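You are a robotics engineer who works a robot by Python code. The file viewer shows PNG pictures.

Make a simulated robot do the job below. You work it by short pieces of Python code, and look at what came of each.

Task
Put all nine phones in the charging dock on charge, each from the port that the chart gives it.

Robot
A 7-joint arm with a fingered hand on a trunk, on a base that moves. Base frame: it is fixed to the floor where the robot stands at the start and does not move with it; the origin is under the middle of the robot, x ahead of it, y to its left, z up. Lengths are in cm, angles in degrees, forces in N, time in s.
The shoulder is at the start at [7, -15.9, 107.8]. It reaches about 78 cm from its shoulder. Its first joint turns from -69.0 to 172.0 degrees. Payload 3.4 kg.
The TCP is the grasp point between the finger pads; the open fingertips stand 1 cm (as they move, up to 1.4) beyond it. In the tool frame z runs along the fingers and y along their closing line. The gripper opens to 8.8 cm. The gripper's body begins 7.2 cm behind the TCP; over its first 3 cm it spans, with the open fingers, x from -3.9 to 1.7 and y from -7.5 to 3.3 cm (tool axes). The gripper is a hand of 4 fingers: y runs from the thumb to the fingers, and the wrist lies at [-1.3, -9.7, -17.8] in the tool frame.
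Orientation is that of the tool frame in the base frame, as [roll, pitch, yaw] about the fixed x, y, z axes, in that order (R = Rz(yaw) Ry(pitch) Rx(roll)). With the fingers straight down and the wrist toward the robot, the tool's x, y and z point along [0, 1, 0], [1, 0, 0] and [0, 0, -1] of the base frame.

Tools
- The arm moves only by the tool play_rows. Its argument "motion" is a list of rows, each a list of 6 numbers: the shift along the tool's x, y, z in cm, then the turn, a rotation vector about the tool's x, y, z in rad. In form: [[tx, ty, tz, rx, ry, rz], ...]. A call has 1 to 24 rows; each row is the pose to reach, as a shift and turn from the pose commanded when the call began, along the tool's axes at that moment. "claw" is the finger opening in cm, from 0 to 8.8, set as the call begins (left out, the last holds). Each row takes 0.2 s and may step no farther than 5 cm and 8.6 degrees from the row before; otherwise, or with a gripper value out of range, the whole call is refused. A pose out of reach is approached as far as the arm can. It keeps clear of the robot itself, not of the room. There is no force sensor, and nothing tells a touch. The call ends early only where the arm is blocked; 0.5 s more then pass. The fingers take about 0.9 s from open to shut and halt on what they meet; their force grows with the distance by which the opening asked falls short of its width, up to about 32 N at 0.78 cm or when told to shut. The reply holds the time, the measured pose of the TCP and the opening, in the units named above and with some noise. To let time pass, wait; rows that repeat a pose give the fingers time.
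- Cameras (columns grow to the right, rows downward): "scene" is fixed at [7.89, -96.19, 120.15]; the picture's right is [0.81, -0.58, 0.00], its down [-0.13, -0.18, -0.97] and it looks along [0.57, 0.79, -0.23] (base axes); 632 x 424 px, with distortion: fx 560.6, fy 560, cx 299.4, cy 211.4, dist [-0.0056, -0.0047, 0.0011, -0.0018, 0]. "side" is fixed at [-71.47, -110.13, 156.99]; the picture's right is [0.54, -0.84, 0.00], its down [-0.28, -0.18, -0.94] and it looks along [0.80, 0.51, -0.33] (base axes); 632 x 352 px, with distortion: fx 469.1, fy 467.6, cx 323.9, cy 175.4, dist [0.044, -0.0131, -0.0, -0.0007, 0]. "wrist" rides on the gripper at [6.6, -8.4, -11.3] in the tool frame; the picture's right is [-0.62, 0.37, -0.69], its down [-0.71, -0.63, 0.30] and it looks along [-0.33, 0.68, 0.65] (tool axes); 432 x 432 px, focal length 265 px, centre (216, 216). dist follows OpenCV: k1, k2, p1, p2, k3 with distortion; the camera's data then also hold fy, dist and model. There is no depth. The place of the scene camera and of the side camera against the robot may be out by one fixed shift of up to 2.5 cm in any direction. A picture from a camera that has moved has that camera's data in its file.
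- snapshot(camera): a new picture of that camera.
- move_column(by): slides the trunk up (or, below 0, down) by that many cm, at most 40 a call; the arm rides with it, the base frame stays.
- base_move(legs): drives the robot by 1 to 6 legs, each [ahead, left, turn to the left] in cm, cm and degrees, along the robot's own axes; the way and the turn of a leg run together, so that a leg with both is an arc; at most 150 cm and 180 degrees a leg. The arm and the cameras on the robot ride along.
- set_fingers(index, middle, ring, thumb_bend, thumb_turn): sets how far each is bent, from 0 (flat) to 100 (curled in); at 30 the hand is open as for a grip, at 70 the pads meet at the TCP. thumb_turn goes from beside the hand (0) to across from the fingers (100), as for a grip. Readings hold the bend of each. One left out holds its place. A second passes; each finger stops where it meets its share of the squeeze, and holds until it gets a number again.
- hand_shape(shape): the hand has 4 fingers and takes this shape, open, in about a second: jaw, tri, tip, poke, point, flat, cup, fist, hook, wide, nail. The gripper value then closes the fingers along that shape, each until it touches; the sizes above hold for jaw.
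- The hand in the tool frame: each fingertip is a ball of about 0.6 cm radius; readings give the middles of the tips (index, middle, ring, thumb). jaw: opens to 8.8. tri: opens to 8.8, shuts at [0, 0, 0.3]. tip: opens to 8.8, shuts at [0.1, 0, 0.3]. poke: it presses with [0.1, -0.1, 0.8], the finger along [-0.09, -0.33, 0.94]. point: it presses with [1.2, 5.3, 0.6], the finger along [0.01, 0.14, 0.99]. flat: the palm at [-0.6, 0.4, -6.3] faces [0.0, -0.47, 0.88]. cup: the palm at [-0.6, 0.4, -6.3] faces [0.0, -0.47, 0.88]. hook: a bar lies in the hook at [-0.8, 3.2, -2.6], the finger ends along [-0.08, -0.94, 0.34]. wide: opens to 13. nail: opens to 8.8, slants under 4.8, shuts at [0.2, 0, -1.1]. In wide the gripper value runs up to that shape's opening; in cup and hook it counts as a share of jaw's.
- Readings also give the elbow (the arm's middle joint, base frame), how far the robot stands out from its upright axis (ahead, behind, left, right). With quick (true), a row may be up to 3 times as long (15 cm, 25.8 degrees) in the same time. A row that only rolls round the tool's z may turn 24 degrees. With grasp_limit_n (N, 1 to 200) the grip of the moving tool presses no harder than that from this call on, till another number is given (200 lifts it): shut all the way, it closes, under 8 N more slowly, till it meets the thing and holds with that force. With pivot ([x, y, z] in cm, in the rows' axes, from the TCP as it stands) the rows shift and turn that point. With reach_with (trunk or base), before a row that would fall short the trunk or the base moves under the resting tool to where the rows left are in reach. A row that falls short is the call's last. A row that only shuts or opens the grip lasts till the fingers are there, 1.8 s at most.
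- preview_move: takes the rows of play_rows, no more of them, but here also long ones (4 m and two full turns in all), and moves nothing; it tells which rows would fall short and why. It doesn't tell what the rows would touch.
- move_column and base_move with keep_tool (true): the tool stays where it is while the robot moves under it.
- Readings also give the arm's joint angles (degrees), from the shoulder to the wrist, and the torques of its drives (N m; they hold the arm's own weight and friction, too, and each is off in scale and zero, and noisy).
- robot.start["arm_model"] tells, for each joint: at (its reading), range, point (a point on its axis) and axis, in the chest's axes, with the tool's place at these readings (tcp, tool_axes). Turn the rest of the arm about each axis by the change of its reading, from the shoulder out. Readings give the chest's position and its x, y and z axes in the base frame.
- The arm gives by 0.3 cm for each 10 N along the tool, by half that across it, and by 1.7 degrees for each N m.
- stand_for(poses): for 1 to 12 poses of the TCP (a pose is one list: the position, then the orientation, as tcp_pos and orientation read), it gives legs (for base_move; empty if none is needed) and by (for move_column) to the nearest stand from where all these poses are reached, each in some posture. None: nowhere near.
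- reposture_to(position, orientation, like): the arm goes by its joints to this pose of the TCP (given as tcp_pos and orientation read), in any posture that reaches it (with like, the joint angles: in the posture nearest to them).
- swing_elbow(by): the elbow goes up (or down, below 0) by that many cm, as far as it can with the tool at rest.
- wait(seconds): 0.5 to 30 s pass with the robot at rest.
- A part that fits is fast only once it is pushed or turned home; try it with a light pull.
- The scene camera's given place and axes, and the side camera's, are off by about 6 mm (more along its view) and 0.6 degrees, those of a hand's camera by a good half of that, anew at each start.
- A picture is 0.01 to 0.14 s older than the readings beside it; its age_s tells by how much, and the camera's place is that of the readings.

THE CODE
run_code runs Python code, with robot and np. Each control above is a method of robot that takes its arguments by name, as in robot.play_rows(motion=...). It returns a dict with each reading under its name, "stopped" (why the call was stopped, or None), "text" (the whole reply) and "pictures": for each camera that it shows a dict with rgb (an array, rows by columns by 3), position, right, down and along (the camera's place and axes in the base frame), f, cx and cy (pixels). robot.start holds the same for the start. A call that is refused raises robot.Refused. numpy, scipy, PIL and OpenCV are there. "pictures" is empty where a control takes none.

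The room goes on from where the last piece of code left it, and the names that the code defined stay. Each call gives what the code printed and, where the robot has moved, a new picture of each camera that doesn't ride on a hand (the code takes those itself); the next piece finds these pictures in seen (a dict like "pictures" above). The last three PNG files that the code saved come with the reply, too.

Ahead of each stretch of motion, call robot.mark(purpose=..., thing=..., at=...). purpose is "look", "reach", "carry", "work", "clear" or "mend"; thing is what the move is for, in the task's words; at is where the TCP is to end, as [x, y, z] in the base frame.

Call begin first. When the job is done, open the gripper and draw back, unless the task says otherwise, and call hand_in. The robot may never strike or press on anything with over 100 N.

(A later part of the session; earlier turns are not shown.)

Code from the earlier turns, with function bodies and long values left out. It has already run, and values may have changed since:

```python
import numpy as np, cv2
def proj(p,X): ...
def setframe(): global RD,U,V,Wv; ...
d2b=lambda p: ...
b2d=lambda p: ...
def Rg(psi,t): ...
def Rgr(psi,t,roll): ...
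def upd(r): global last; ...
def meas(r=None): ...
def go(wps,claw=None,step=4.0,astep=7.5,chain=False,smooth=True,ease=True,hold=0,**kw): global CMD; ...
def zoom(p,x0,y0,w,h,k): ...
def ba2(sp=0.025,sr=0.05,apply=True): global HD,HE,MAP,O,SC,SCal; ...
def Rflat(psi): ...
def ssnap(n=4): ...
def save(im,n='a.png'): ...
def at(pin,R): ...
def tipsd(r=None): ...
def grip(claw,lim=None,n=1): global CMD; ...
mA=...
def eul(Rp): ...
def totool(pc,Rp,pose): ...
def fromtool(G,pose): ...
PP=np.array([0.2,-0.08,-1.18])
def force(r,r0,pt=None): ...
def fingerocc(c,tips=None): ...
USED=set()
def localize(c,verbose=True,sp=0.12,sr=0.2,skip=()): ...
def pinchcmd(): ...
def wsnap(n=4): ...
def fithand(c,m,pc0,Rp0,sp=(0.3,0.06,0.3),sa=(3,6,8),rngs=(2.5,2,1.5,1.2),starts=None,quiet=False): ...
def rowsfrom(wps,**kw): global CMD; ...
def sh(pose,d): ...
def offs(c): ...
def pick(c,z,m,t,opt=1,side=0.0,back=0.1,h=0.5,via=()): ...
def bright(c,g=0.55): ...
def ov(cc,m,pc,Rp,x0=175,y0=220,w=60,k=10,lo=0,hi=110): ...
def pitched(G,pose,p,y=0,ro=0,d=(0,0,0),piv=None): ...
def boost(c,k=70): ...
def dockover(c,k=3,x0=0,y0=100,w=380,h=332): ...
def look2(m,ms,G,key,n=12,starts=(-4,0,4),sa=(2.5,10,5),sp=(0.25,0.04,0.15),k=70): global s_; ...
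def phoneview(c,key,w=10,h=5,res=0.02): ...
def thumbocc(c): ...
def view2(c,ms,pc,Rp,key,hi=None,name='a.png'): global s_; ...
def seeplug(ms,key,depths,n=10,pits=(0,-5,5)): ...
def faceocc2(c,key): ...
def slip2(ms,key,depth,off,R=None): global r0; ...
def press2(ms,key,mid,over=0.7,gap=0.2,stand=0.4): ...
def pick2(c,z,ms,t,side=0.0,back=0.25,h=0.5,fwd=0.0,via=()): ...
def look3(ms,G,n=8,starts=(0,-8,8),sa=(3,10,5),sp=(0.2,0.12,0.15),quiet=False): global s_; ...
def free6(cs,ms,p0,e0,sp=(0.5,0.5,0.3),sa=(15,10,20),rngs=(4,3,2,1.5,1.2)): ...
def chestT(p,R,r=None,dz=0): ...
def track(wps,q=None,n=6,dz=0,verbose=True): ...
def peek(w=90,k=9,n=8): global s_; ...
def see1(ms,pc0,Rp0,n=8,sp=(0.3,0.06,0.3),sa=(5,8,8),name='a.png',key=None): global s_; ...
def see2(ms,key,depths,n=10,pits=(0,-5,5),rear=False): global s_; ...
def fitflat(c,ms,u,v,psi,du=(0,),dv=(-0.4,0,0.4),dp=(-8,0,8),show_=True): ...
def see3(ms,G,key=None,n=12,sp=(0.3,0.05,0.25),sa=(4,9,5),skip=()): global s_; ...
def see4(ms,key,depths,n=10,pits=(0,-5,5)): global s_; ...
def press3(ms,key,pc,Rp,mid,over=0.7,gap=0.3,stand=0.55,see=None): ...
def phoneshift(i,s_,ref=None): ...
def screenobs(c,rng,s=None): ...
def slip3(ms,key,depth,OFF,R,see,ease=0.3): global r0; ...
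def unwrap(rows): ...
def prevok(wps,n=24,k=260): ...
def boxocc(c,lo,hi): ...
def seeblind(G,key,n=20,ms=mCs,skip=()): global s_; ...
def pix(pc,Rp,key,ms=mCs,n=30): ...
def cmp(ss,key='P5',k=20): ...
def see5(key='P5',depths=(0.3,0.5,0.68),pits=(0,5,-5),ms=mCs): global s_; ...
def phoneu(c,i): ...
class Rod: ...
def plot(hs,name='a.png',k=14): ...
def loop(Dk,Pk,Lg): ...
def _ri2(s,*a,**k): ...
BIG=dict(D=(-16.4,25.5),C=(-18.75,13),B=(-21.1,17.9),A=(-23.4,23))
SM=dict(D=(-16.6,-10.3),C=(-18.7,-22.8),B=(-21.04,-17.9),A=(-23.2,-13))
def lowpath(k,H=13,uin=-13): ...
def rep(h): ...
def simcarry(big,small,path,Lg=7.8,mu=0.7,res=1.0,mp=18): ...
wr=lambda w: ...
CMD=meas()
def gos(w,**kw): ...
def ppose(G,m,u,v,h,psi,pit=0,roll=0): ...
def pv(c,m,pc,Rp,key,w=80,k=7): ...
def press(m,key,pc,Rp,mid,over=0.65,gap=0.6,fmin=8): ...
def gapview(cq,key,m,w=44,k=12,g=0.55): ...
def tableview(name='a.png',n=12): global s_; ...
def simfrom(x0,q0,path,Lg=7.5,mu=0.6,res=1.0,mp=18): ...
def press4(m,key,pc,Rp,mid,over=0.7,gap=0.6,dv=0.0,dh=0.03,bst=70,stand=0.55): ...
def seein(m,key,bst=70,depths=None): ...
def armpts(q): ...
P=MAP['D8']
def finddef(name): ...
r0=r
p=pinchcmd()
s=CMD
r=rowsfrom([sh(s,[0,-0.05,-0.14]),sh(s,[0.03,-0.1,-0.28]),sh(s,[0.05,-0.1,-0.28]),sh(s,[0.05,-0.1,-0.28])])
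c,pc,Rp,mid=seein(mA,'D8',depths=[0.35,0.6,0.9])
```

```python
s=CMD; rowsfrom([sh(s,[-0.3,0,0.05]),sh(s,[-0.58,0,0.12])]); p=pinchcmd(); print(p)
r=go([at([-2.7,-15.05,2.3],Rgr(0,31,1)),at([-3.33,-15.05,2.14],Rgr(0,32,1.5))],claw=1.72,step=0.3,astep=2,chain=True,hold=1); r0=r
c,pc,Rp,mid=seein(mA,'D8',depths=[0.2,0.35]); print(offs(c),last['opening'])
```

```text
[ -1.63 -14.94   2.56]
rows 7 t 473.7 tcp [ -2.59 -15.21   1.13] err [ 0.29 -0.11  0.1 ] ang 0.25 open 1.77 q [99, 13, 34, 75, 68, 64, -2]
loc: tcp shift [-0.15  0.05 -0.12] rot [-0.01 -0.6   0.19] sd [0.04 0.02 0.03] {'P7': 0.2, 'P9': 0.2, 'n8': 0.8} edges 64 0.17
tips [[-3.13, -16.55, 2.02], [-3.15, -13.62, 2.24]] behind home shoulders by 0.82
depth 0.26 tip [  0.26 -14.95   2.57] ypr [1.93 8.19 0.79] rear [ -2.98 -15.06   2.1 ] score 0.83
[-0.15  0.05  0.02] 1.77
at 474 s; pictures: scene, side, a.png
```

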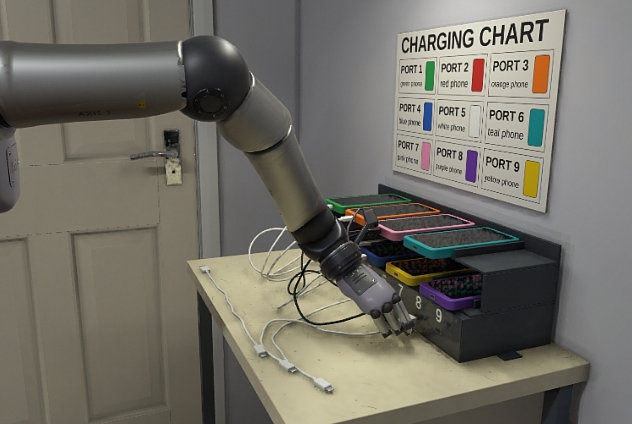

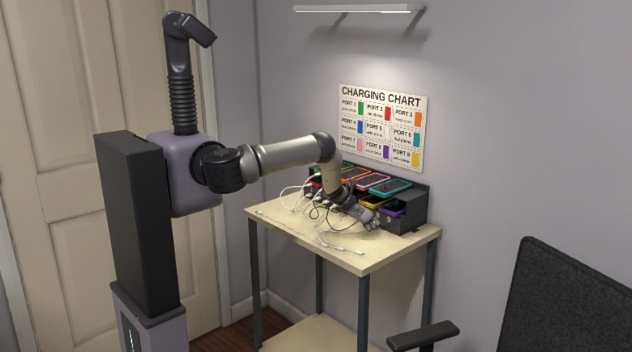

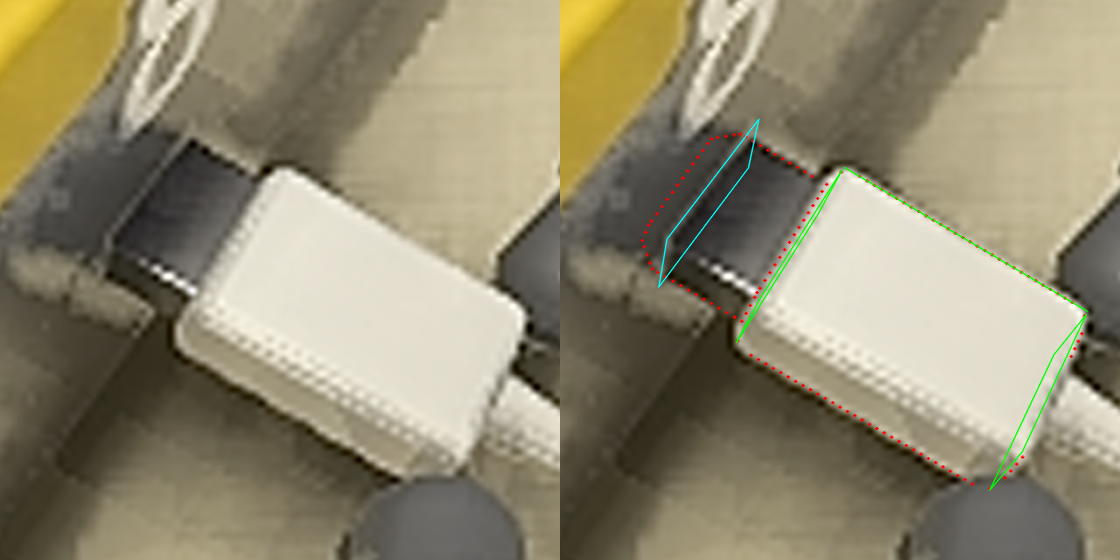

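```python
s=CMD; mid0=mid.copy()
r=rowsfrom([sh(s,[-0.3,0.02,-0.05]),sh(s,[-0.42,0.03,-0.08]),sh(s,[-0.42,0.03,-0.08]),sh(s,[-0.42,0.03,-0.08])],claw=0.6,grasp_limit_n=5); print(r['opening'],tipsd(),force(r,r0,PP)[0])
if r['opening']<0.85:
    dc=np.array([-0.33,P[1]+0.03-mid0[1],P[2]-0.1-mid0[2]]); d1=np.array([P[0]-mA['L']-0.55+0.75-mid0[0],P[1]+0.05-mid0[1],P[2]-mid0[2]]); n=int(np.ceil((d1[0]-dc[0])/0.3))
    r=rowsfrom([sh(s,(dc+[-0.42,0.03,-0.08])/2),sh(s,dc)]+[sh(s,dc+(d1-dc)*(i+1)/n) for i in range(n)]+[sh(s,d1)],claw=0.6,grasp_limit_n=25); print('pressed F',force(r,r0,PP)[0],r['opening'])
c,pc,Rp,mid=seein(mA,'D8',depths=[0.35,0.6,0.9]); print(offs(c),last['opening'])
```

```text
0.76 [[ -3.54 -15.99   2.02]
 [ -3.63 -14.21   2.13]] [ 0.09  0.19 -1.25]
pressed F [-17.22  -5.4   -1.59] 0.77
loc: tcp shift [-0.07 -0.1  -0.06] rot [-0.02 -0.13  0.06] sd [0.01 0.02 0.02] {'P7': 0.9, 'P8': 0.1, 'P9': 0.1, 'n8': 1.3} edges 60 0.16
tips [[-2.81, -16.41, 2.44], [-2.94, -14.37, 2.51]] behind home shoulders by 0.56
depth 0.56 tip [  0.56 -14.85   2.56] ypr [14.61  1.29  0.7 ] rear [ -2.61 -15.68   2.48] score 0.75
[0.63 0.37 0.  ] 0.77
at 477 s; pictures: scene, side, a.png
```

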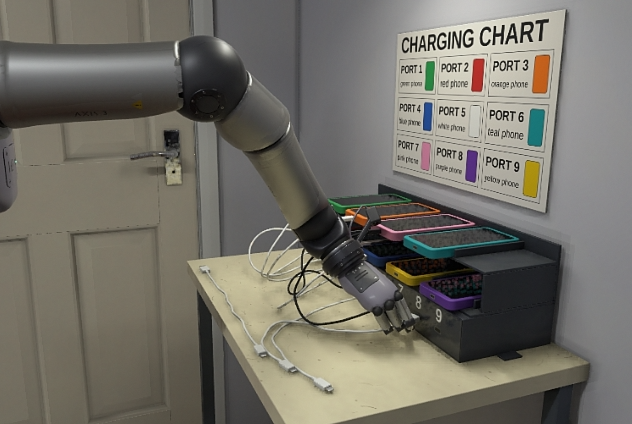

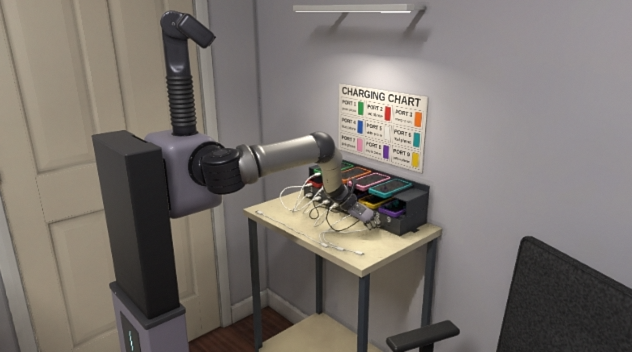

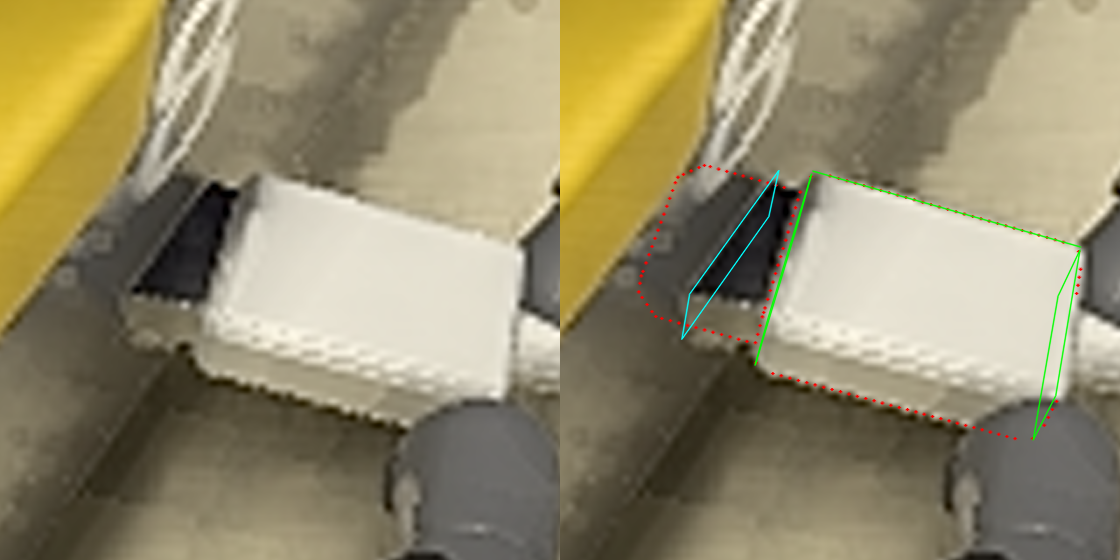

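```python
p=pinchcmd(); print(p,P)
r=go([at(p+[-0.2,0.15,0],Rgr(-2.5,32,1.5)),at(p+[-0.25,0.33,0],Rgr(-5,32,1.5))],step=0.12,astep=1.5,chain=True,hold=1,ease=False); print('F',force(r,r0,PP)[0])
c,pc,Rp,mid=seein(mA,'D8',depths=[0.35,0.6,0.9]); print(offs(c),last['opening'])
```

```text
[ -2.31 -14.92   2.55] [  0.   -15.     2.54]
rows 5 t 478.4 tcp [ -2.56 -15.11   1.49] err [-0.46 -0.44  0.05] ang 0.21 open 0.75 q [98, 11, 36, 70, 72, 67, -3]
F [-12.95  -6.64  -2.29]
loc: tcp shift [ 0.03  0.07 -0.02] rot [-0.23  0.1   0.4 ] sd [0.02 0.03 0.02] {'P7': 5.0, 'P8': 0.0} edges 55 0.09
tips [[-2.92, -16.08, 2.47], [-2.97, -14.12, 2.57]] behind home shoulders by 0.63
depth 0.60 tip [  0.6  -14.88   2.54] ypr [ 9.47  1.01 -0.14] rear [ -2.62 -15.42   2.48] score 0.77
[ 0.42  0.36 -0.03] 0.75
at 478 s; pictures: scene, side, a.png
```

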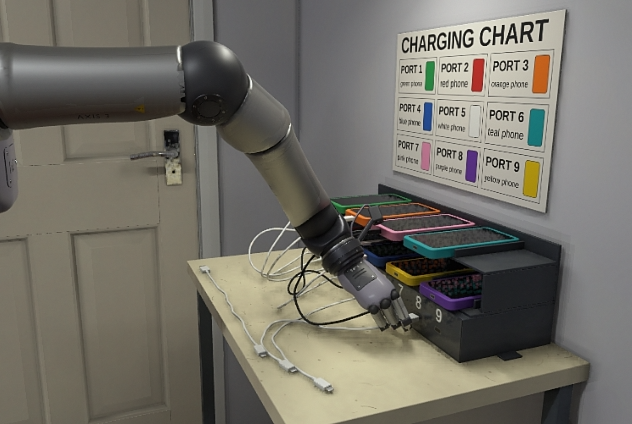

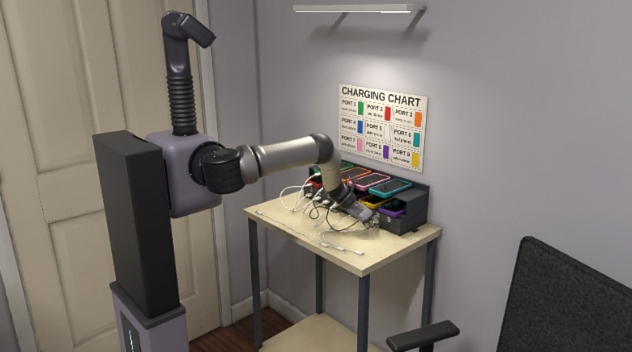

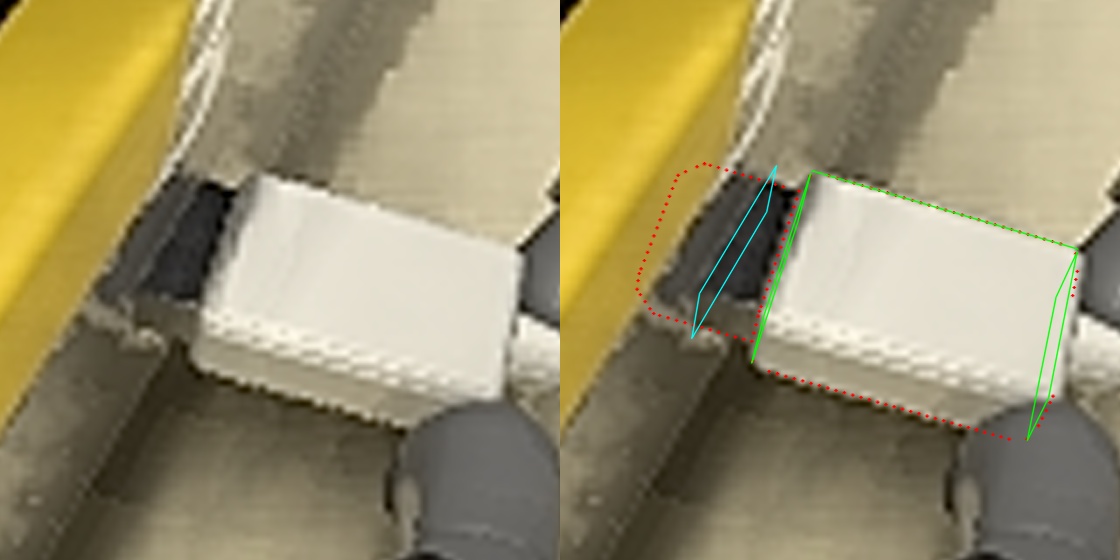

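```python
p=pinchcmd()
r=go([at(p+[0.15,0.22,-0.04],Rgr(-5,32,1.5))],step=0.1,astep=1.5,chain=True,hold=2,ease=False); print('F',force(r,r0,PP)[0])
c,pc,Rp,mid=seein(mA,'D8',depths=[0.35,0.6,0.9]); print(offs(c),last['opening'])
```

```text
rows 5 t 479.5 tcp [ -2.27 -14.72   1.43] err [-0.32 -0.26  0.03] ang 0.31 open 0.68 q [97, 11, 36, 69, 72, 67, -3]
F [-10.97  -3.72  -1.96]
loc: tcp shift [ 0.   -0.14 -0.11] rot [ 0.06 -0.18  0.23] sd [0.02 0.02 0.01] {'P7': 0.2, 'P8': 0.0} edges 46 0.20
tips [[-2.67, -15.89, 2.32], [-2.71, -13.93, 2.42]] behind home shoulders by 0.37
depth 0.94 tip [  0.94 -14.99   2.56] ypr [1.35 0.56 0.07] rear [ -2.33 -15.07   2.53] score 0.80
[0.31 0.4  0.08] 0.68
at 480 s; pictures: scene, side, a.png
```

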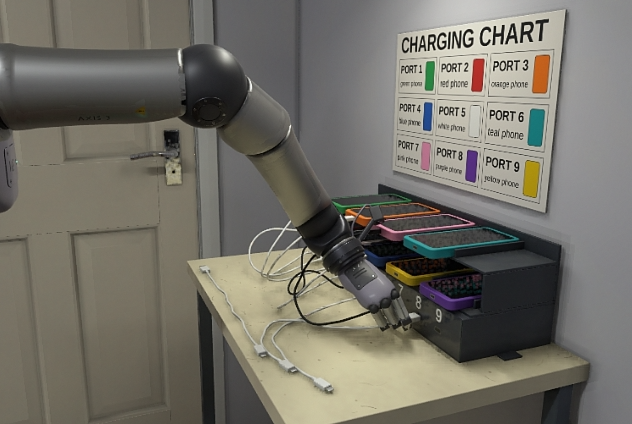

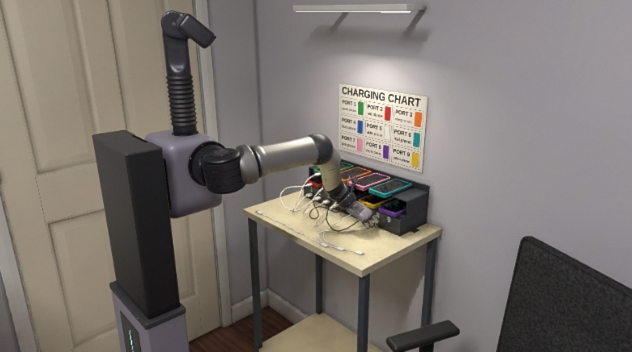

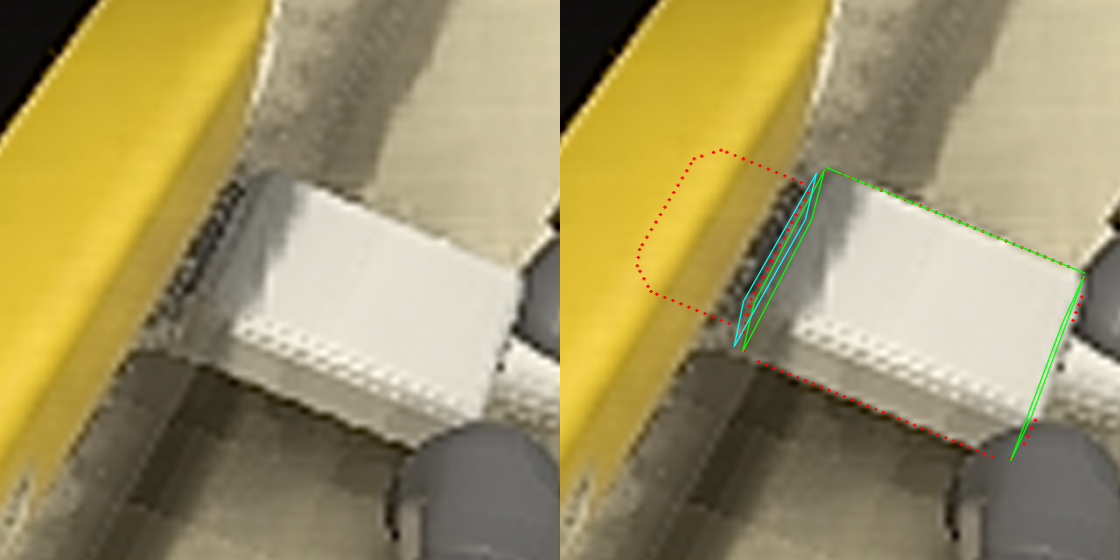

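```python
p=pinchcmd()
go([at(p+[-0.8,-0.42,0.02],Rgr(-2,32,1.5))],step=0.4,astep=2,chain=True,ease=False)
s=CMD; r=rowsfrom([s,sh(s,[-0.2,0,0]),sh(s,[-0.4,0,0]),sh(s,[-0.4,0,0])],claw=0,grasp_limit_n=5); print('pull F',force(r,r0,PP)[0],'open',r['opening'])
c,pc,Rp,mid=seein(mA,'D8',depths=[0.6,0.9]); print(offs(c),last['opening']); tableview('b.png')
```

```text
rows 3 t 481.4 tcp [ -2.59 -14.87   1.42] err [ 0.17 -0.02  0.  ] ang 0.15 open 0.48 q [99, 12, 35, 74, 70, 65, -2]
pull F [ 1.03 -0.33  0.32] open 0.19
loc: tcp shift [-0.18  0.02  0.02] rot [-0.09 -0.65  0.15] sd [0.04 0.03 0.03] {'P7': 0.2, 'P9': 0.1, 'n8': 0.9} edges 60 0.15
tips [[-3.46, -15.57, 2.54], [-3.47, -14.09, 2.6]] behind home shoulders by 1.15
depth 0.94 tip [  0.94 -14.97   2.59] ypr [ 0.85  3.73 -0.76] rear [ -2.33 -15.02   2.38] score 0.77
[-0.1   0.07 -0.05] 0.19
at 483 s; pictures: scene, side, a.png, b.png
```

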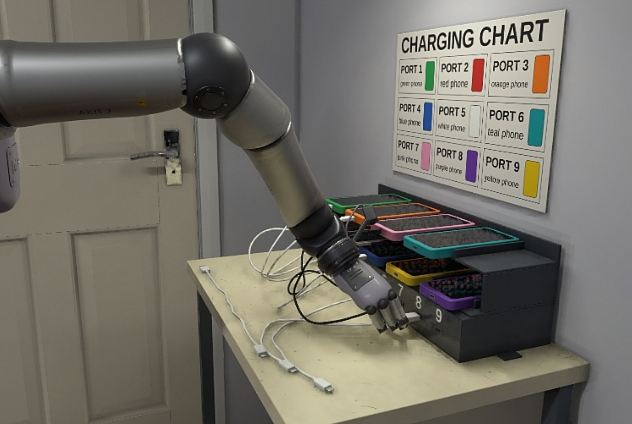

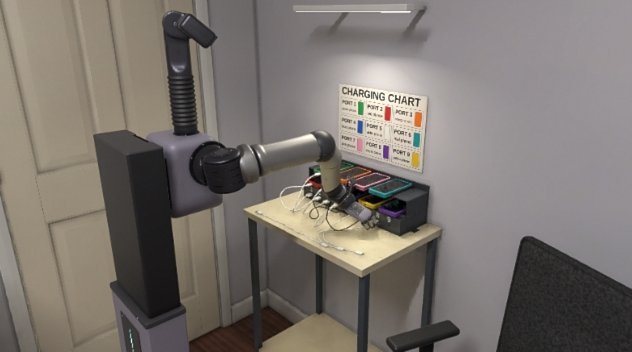

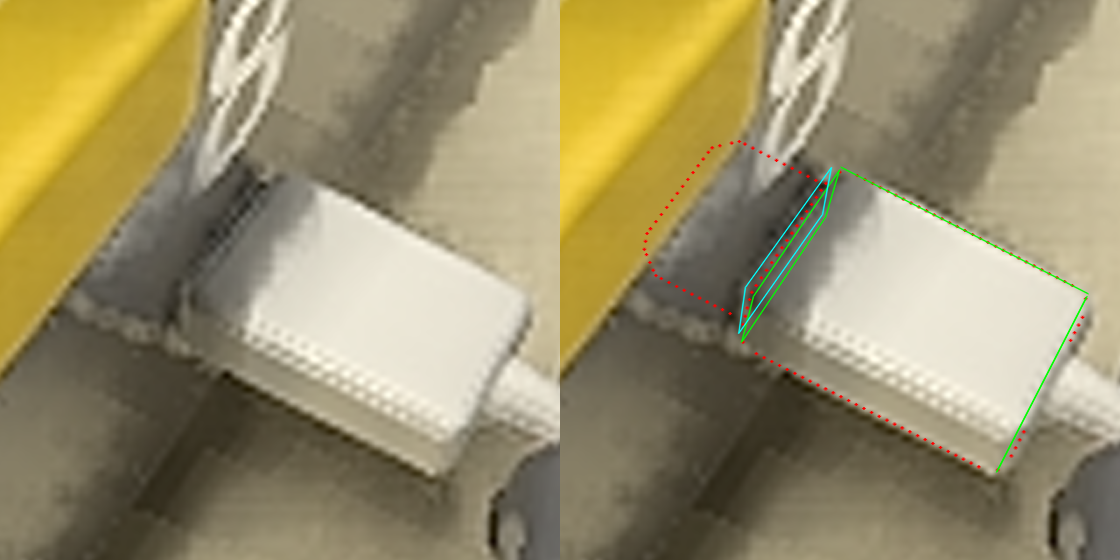

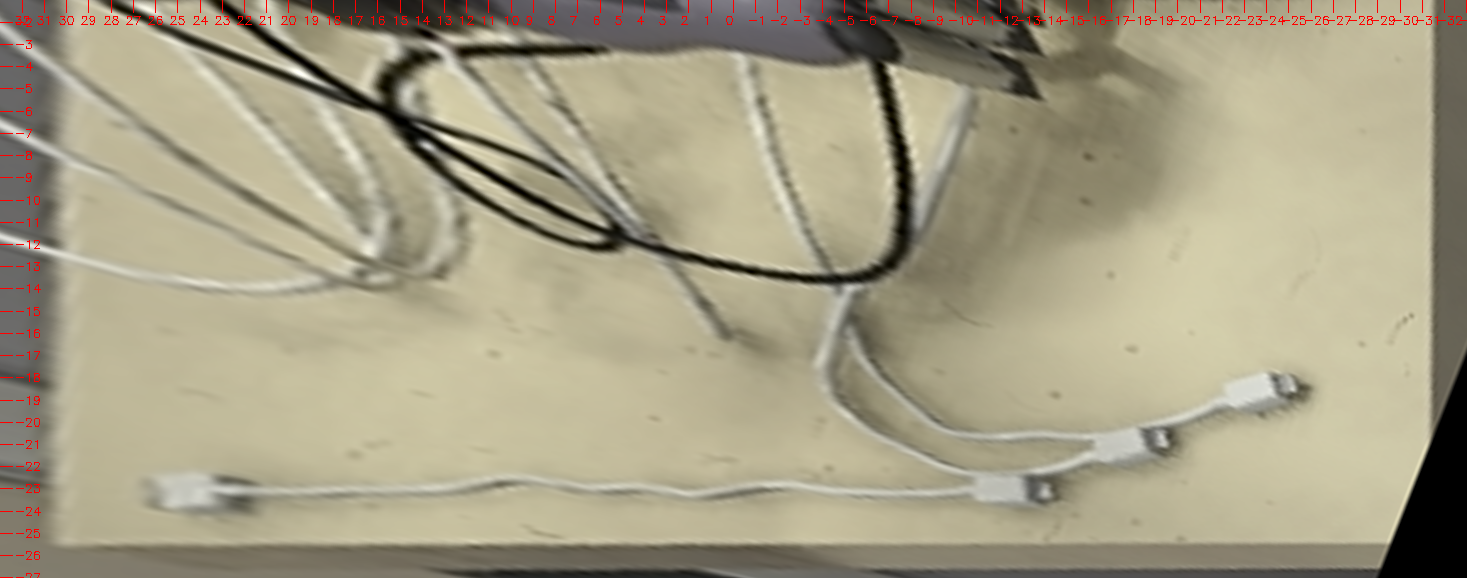

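```python
USED.add('D8')
print(BIG,SM)
```

```text
{'D': (-16.4, 25.5), 'C': (-18.75, 13), 'B': (-21.1, 17.9), 'A': (-23.4, 23)} {'D': (-16.6, -10.3), 'C': (-18.7, -22.8), 'B': (-21.04, -17.9), 'A': (-23.2, -13)}
at 483 s; pictures: none, as the robot has not moved
```

```python
import time; t_=time.time()
pB=[(-21,16,6,92,3),(-21,12,12,85,5),(-19.5,1,19,50,10),(-15,-9.5,19,-8,10),(-10.5,-15.5,13,-22,5),(-8,-16,7,-10,4),(-5.6,-15,3.0,0,3.5)]
pA1=[(-23,15,13,85,5),(-21,2,20,50,10),(-16,-11,21,-10,10),(-11,-20,15,-30,5),(-8,-21,8,-10),(-5.3,-20,3,0,3),(-1.5,-20,2.6,0,0)]
pA2=[(-23,21,10,90,5),(-22.5,16,22,80,20),(-21.5,10,32,40,35),(-21,6,36.5,-20,40),(-21,1,34,-50,35),(-20,-9,26,-60,25),(-17,-19,16,-50,12),(-11,-23,8,-25,5),(-5.3,-20,3,0,3),(-1.5,-20,2.6,0,0)]
out=[]
for Lg,mu in((7.5,0.45),(9,0.35)):
    hB=simcarry(BIG['B'],SM['B'],pB,Lg=Lg,mu=mu); h1=simcarry(BIG['A'],SM['A'],pA1,Lg=Lg,mu=mu); h2=simcarry(BIG['A'],SM['A'],pA2,Lg=Lg,mu=mu)
    print(Lg,mu,rep(hB),rep(h1),rep(h2),time.time()-t_); out.append(plot([(hB,(0,0,255)),(h1,(255,0,0)),(h2,(0,150,0))]))
save(np.vstack(out))
```

```text
7.5 0.45 ('end', [-21.5, -18.4], 'psi -67', 'umin -23.9') ('end', [-24.5, -14.1], 'psi -101', 'umin -24.8') ('end', [-24.5, 4.2], 'psi 109', 'umin -25.0') 16.337799787521362
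9 0.35 ('end', [-30.5, -27.0], 'psi -91', 'umin -30.5') ('end', [-33.5, -5.9], 'psi 144', 'umin -35.7') ('end', [-25.2, 3.7], 'psi 115', 'umin -26.0') 30.932002782821655
at 483 s; pictures: a.png
```

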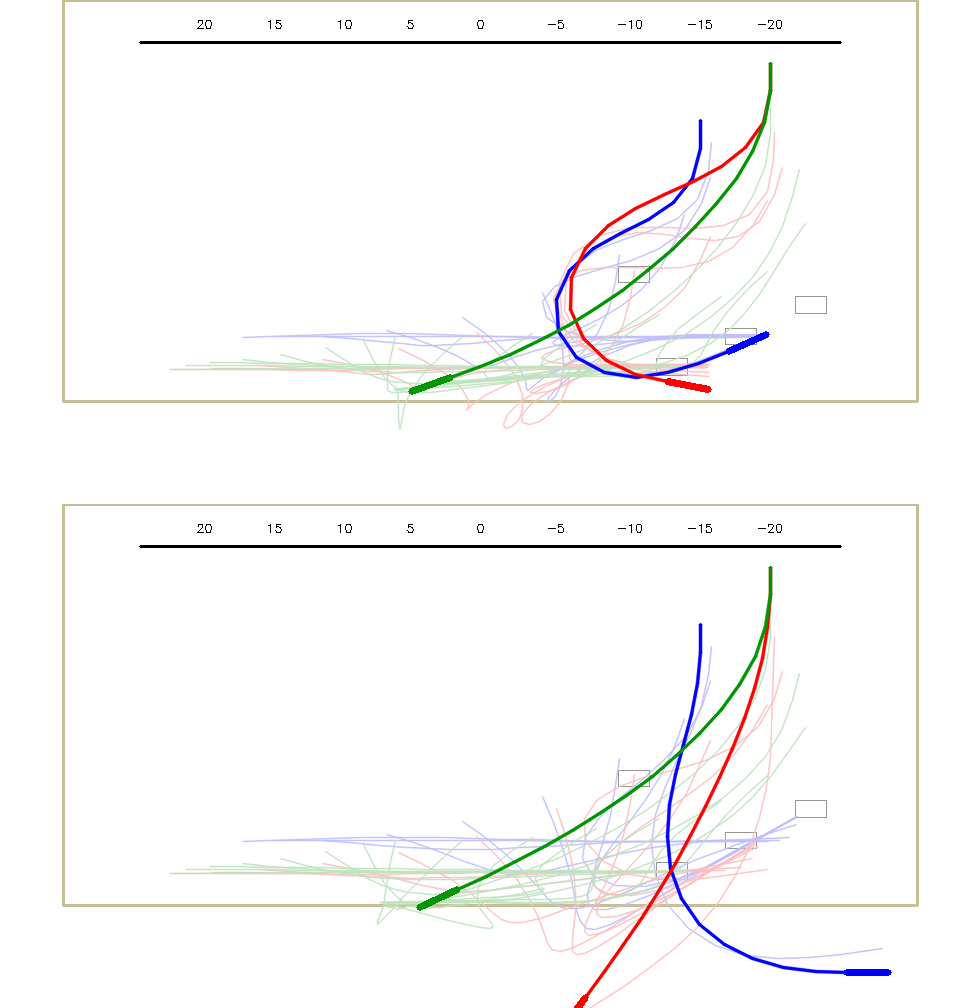

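```python
pA=[(-23.2,21.5,9,90,5),(-22.8,17,21,84,20),(-20.5,12,31,48,35),(-17.3,6,36.8,-20,42),(-17.6,0.5,34,-52,38),(-18.8,-9.5,26,-62,26),(-17.3,-19.5,16,-52,13),(-11.5,-23,8.5,-25,5),(-5.3,-20,3,0,3),(-1.5,-20,2.6,0,0)]
out=[]
for Lg,mu in((7.5,0.45),(8.2,0.4)):
    h2=simcarry((-23.2,23),SM['A'],pA,Lg=Lg,mu=mu); print(Lg,mu,rep(h2)); out.append(plot([(h2,(0,150,0))]))
    print(np.round([x[-1] for x in h2[::5]],1).tolist())
save(np.vstack(out))
Gt=(np.array([0.2,-0.15,-0.8]),Rg(90,31).T@Rflat(90))
p=pinchcmd()
w0=[at(p+[-2,-0.7,5],Rgr(2,31,1)),at([-14,-10,15],Rg(25,30)),at([-21.5,6,14],Rg(62,30)),at([-23.2,19.5,7.5],Rg(86,31)),at([-23.2,22.8,3.0],Rg(90,31))]
q=track(w0); print(prevok(w0)); q=track([ppose(Gt,mA,*a) for a in pA[:-1]],q=q)
```

```text
7.5 0.45 ('end', [-21.1, 5.4], 'psi 92', 'umin -23.4')
[[-23.2, -14.1, 0.2], [-23.2, -14.1, 0.2], [-23.2, -13.5, 0.2], [-23.2, -12.8, 0.2], [-23.2, -11.6, 0.2], [-23.3, -9.9, 0.2], [-23.3, -7.4, 0.2], [-23.4, -3.8, 0.2], [-22.6, 4.0, 0.2], [-20.9, 7.1, 0.2], [-20.9, 7.1, 0.1], [-20.9, 7.1, 0.1], [-20.9, 7.1, 0.1], [-20.9, 7.1, 0.2], [-20.9, 7.2, 0.2], [-20.8, 7.2, 0.2], [-20.8, 7.2, 0.2], [-20.8, 7.2, 0.2], [-20.8, 7.2, 0.2], [-20.8, 7.2, 0.2]]
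8.2 0.4 ('end', [-21.6, 5.3], 'psi 97', 'umin -23.8')
[[-23.2, -14.1, 0.2], [-23.2, -14.1, 0.2], [-23.2, -13.6, 0.2], [-23.2, -12.9, 0.2], [-23.2, -11.7, 0.1], [-23.3, -10.2, 0.2], [-23.4, -7.6, 0.2], [-23.5, -3.7, 0.2], [-22.9, 4.6, 0.2], [-21.2, 7.2, 0.2], [-21.2, 7.2, 0.1], [-21.2, 7.2, 0.1], [-21.2, 7.3, 0.1], [-21.1, 7.3, 0.2], [-21.1, 7.3, 0.2], [-21.1, 7.3, 0.2], [-21.1, 7.4, 0.2], [-21.1, 7.4, 0.2], [-21.1, 7.4, 0.2], [-21.2, 7.4, 0.2]]
[ -5.2 -15.5   6.4] [110  19  34  90  68  67  -2] err 0.00 worst 0.00 margin 42
[-13.6  -9.9  13.9] [127  29  37 123  57  70  -7] err 0.00 worst 0.00 margin 21
[-21.2   6.3  12.9] [118  22  51 132  42  68 -15] err 0.00 worst 0.00 margin 12
[-23.1  19.9   6.4] [ 94   9  61 113  28  60 -34] err 0.00 worst 0.00 margin 31
[-23.1  23.2   1.9] [ 78   7  67 103  21  59 -46] err 0.00 worst 0.00 margin 30
(17, 'every row is in reach')
[-23.1  21.8   8.2] [ 87  13  69 113  25  58 -42] err 0.00 worst 0.00 margin 31
[-22.6  17.5  20.3] [103  28  71 129  26  54 -25] err 0.00 worst 0.00 margin 15
[-20.   12.4  30.5] [128  18  68 134  40  84  14] err 0.00 worst 0.00 margin 10
[-16.7   5.6  36.4] [144 -18  54  91  99 109  33] err 0.00 worst 0.00 margin 5
[-17.3  -0.1  33.5] [137 -23  36  72 123 115  35] err 1.99 worst 1.99 margin 0
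[-18.7 -10.1  25.4] [131  -8  34  87 124 109  44] err 0.00 worst 0.14 margin 6
[-17.2 -19.9  15.3] [126   8  26  98 108  88  35] err 0.00 worst 0.00 margin 27
[-11.3 -23.3   7.7] [117  16  22  97  83  71  19] err 0.00 worst 0.00 margin 39
[ -5.  -20.1   2.2] [106  18  26  87  62  60   6] err 0.00 worst 0.00 margin 41
at 483 s; pictures: scene, side, a.png
```

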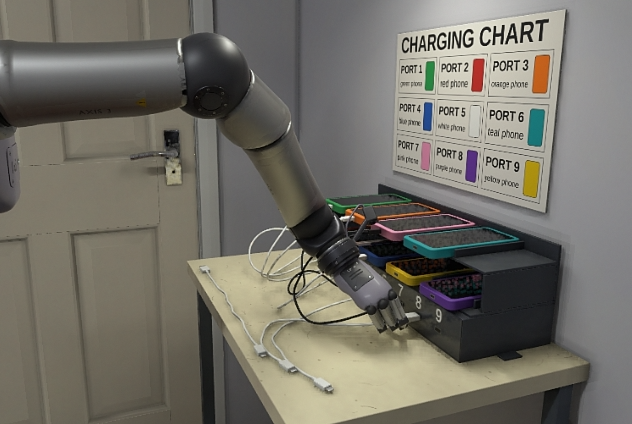

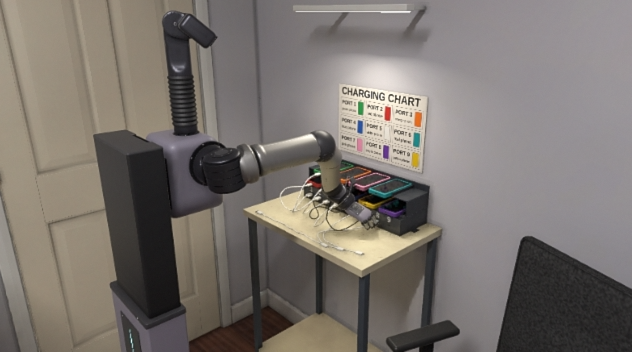

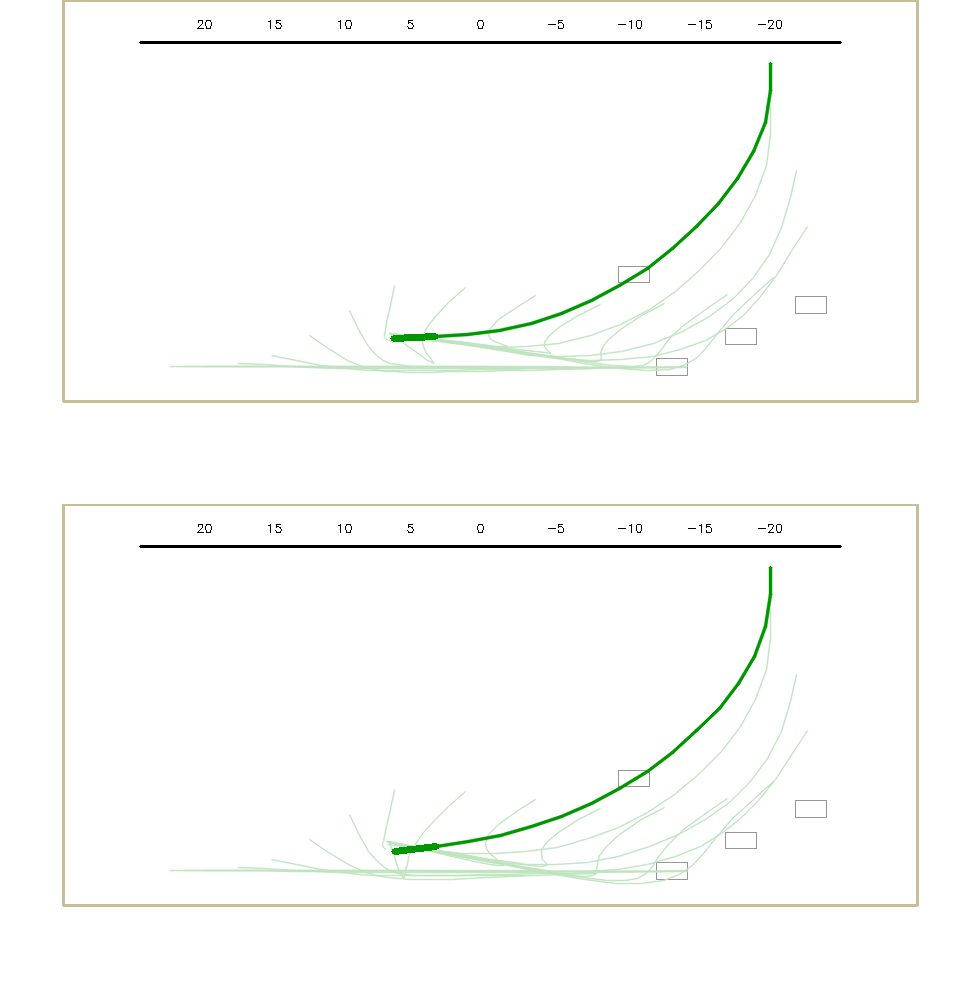

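```python
pA=[(-23.2,21.5,9,90,5),(-22.8,17,21,84,20),(-20.3,12,31,52,33),(-16.8,6,36.8,0,38),(-16.4,0.3,34,-24,32),(-17.4,-9.7,26,-42,23),(-16.8,-19.5,16,-44,13),(-11.5,-23,8.5,-24,5),(-5.3,-20,3,0,3),(-1.5,-20,2.6,0,0)]
h2=simcarry((-23.2,23),SM['A'],pA,Lg=7.8,mu=0.45); print(rep(h2)); save(plot([(h2,(0,150,0))]),'c.png')
q=track(w0,verbose=False); q=track([ppose(Gt,mA,*a) for a in pA[:-1]],q=q)
robot.mark(purpose='clear',thing='big plug in port 8',at=d2b(p+[-0.6,0,2.2]).round(1).tolist())
s=CMD; r=rowsfrom([s,sh(s,[-0.1,-0.1,0.8]),sh(s,[-0.6,-0.3,2.2])],claw=2.25)
robot.mark(purpose='reach',thing='big plug of the white cable for port 9',at=d2b([-23.2,22.8,0.5]).round(1).tolist())
r=gos(w0,step=3.8,astep=7); r0=r
c=fingerocc(localize(wsnap(8),sr=0.3)); print(offs(c))
z=fitflat(c,mA,-23.3,22.9,90,du=(-0.3,0,0.3),dv=(-0.5,0,0.5),dp=(0,))
```

```text
('end', [-21.6, 3.9], 'psi 86', 'umin -24.6')
[-23.1  21.8   8.2] [ 87  13  69 113  25  58 -42] err 0.00 worst 0.00 margin 31
[-22.6  17.5  20.3] [103  28  71 129  26  54 -25] err 0.00 worst 0.00 margin 15
[-19.8  12.4  30.5] [125  23  70 135  39  80   7] err 0.00 worst 0.00 margin 9
[-16.1   5.8  36.3] [146  -5  60 108  85  99  28] err 0.00 worst 0.00 margin 16
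[-15.9  -0.1  33.5] [144 -10  50  97 102 104  30] err 0.00 worst 0.00 margin 11
[-17.1 -10.2  25.4] [137  -3  37 100 111  99  37] err 0.00 worst 0.00 margin 16
[-16.6 -19.9  15.3] [128   9  26 103 102  85  34] err 0.00 worst 0.00 margin 30
[-11.3 -23.3   7.7] [118  16  22  97  82  71  19] err 0.00 worst 0.00 margin 39
[ -5.  -20.1   2.2] [106  18  26  87  62  60   6] err 0.00 worst 0.00 margin 41
rows 16 t 488.9 tcp [-22.94  23.3    1.86] err [ 0.18  0.06 -0.02] ang 0.37 open 2.33 q [103, -10, 45, 102, 27, 47, -13]
loc: tcp shift [0.03 0.01 0.03] rot [-0.06 -0.02  0.01] sd [0.09 0.09 0.12] {'T23': 0.0} edges 0 
[-0.21 -0.07 -0.  ]
on table [-23.34  22.88  93.16] score 0.53
at 489 s; pictures: scene, side, c.png, a.png
```

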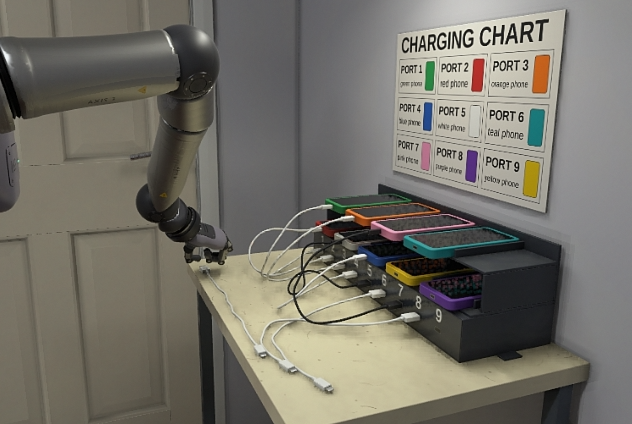

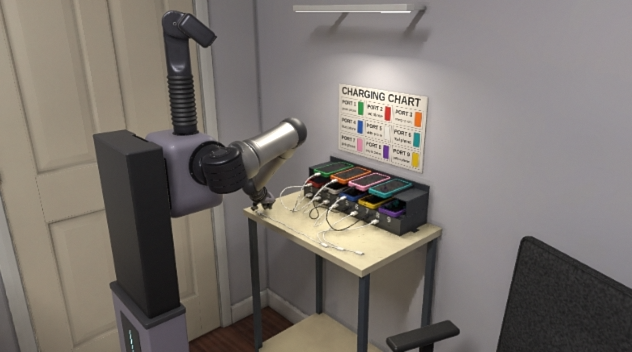

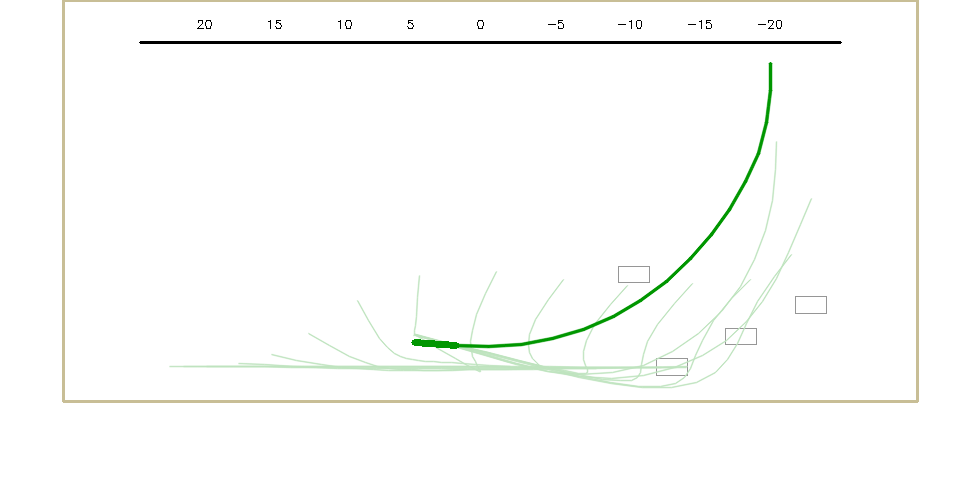

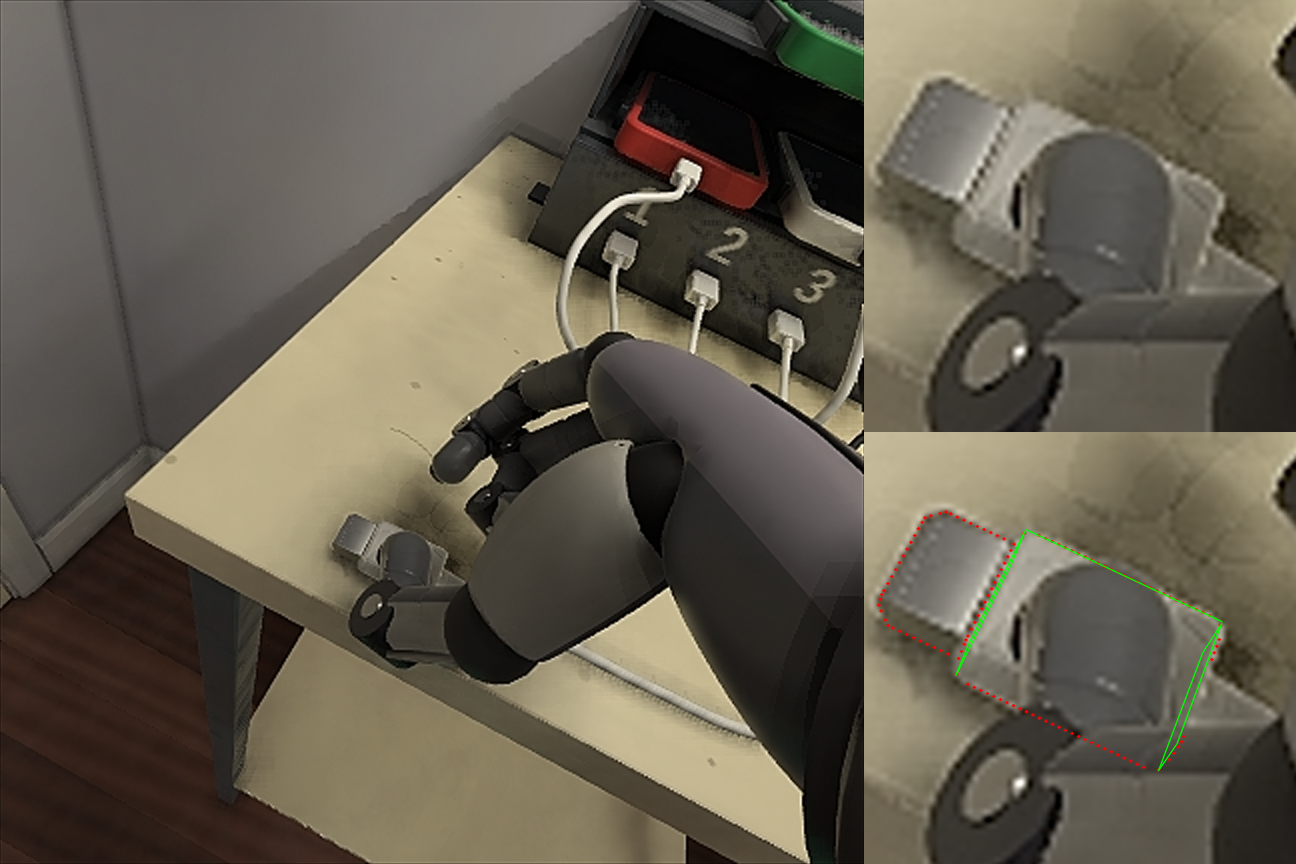

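```python
z[2]=92
c,pc,Rp,G=pick(c,z,mA,30,back=0.2)
uw=proj(c,pc)[0]; save(ov(c,mA,pc,Rp,x0=int(uw[0]-45),y0=int(uw[1]-37),w=80,k=7,hi=240))
pA=[(-23.3,21.5,9,90,5),(-22.8,17,21,84,20),(-20,12.5,31,52,33),(-16,6.5,36.8,0,38),(-15.5,0.8,34,-24,32),(-16.4,-9.3,26,-42,23),(-16,-19.3,16,-44,13),(-11.3,-22.8,8.5,-24,5),(-7.3,-21,4.6,-6,3,1),(-5.3,-20,3,0,3,2)]
h2=simcarry((-23.2,23),SM['A'],[a[:5] for a in pA],Lg=7.8,mu=0.45); print(rep(h2))
w=[ppose(G,mA,*a) for a in pA]; print(prevok(w,k=600))
```

```text
rows 3 t 490.1 tcp [-23.32  22.88  -0.39] err [ 0.16 -0.15  0.24] ang 0.12 open 2.38 q [99, -10, 42, 100, 22, 46, -13]
down [[-21.68, 22.57, 0.66], [-25.06, 22.46, 0.79]] [1.75 2.16 6.92]
grip t 491.3 None open 1.46 tips [0.31, 1.01, -1.15] [0.32, -1.38, -1.21] dock [[-22.29, 22.64, 0.72], [-24.68, 22.53, 0.78]]
[-0.18 -0.11  8.42]
loc: tcp shift [0.07 0.04 0.07] rot [-0.1  -0.03 -0.03] sd [0.08 0.09 0.11] {'T20': 0.2, 'T23': 0.1} edges 0 
fit d [ 0.24 -0.09  0.01  0.64  0.03  1.3 ] sd [1.72 0.91 0.71] rms 0.15 score 0.73
plug [-23.34  22.86   0.44] [93.3  -0.02  0.64] inhand [ 0.33 -0.1  -0.73] tips mid [-23.42  22.62   0.82]
('end', [-20.4, 4.1], 'psi 73', 'umin -23.8')
(37, 'every row is in reach')
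at 491 s; pictures: scene, side, a.png
```

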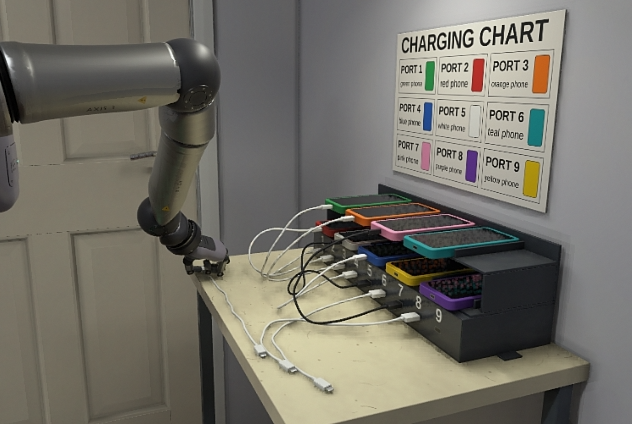

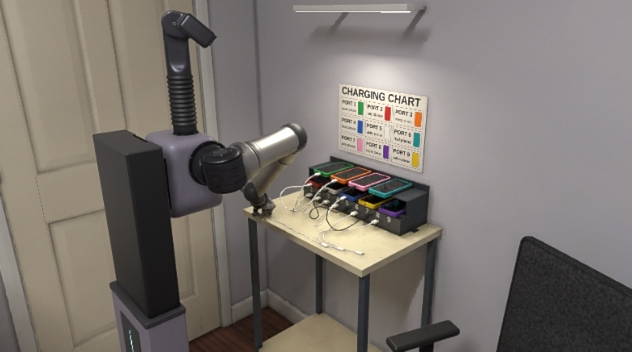

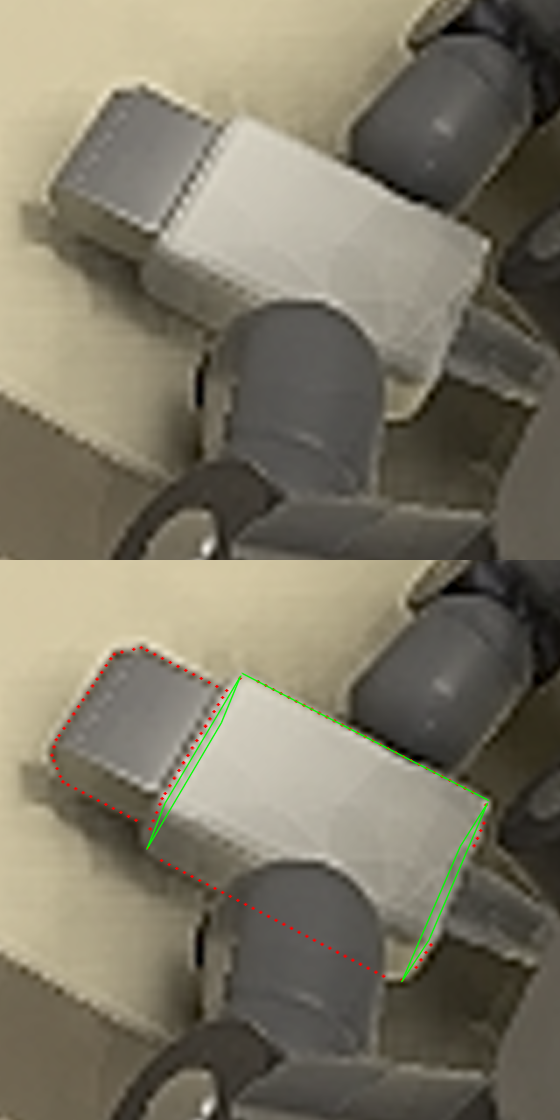

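```python
P=MAP['D9']
robot.mark(purpose='carry',thing='big plug to port 9',at=d2b(P+[-1.5,0,0]).round(1).tolist())
s=CMD; r=rowsfrom([sh(s,[0,0,0.8]),sh(s,[0,0,1.6]),sh(s,[0,-0.1,2.6])])
r=gos(w[:4],step=2.8,astep=6.0)
c=fingerocc(wsnap(4)); pc,Rp=fithand(c,mA,*fromtool(G,c['pose']),sp=(0.3,0.025,0.3),sa=(3,12,4)); G2=totool(pc,Rp,c['pose']); print(eul(Rp),G2[0],last['opening'])
uw=proj(c,pc)[0]; s_=ssnap(3); save(np.hstack([zoom(bright(s_,0.8),150,60,280,336,3.33)[:1118],ov(c,mA,pc,Rp,x0=int(uw[0]-45),y0=int(uw[1]-37),w=80,k=7,hi=240)[:1118]]))
```

```text
rows 22 t 497.4 tcp [-15.32   6.48  36.18] err [ 0.13  0.09 -0.04] ang 0.37 open 1.24 q [142, -5, 61, 103, 83, 102, 26]
fit d [  0.13   0.    -0.02   0.89 -11.87  -2.19] sd [1.81 1.48 1.12] rms 0.19 score 0.74
[-3.19 50.05  2.9 ] [ 0.44 -0.1  -0.65] 1.24
at 500 s; pictures: scene, side, a.png
```

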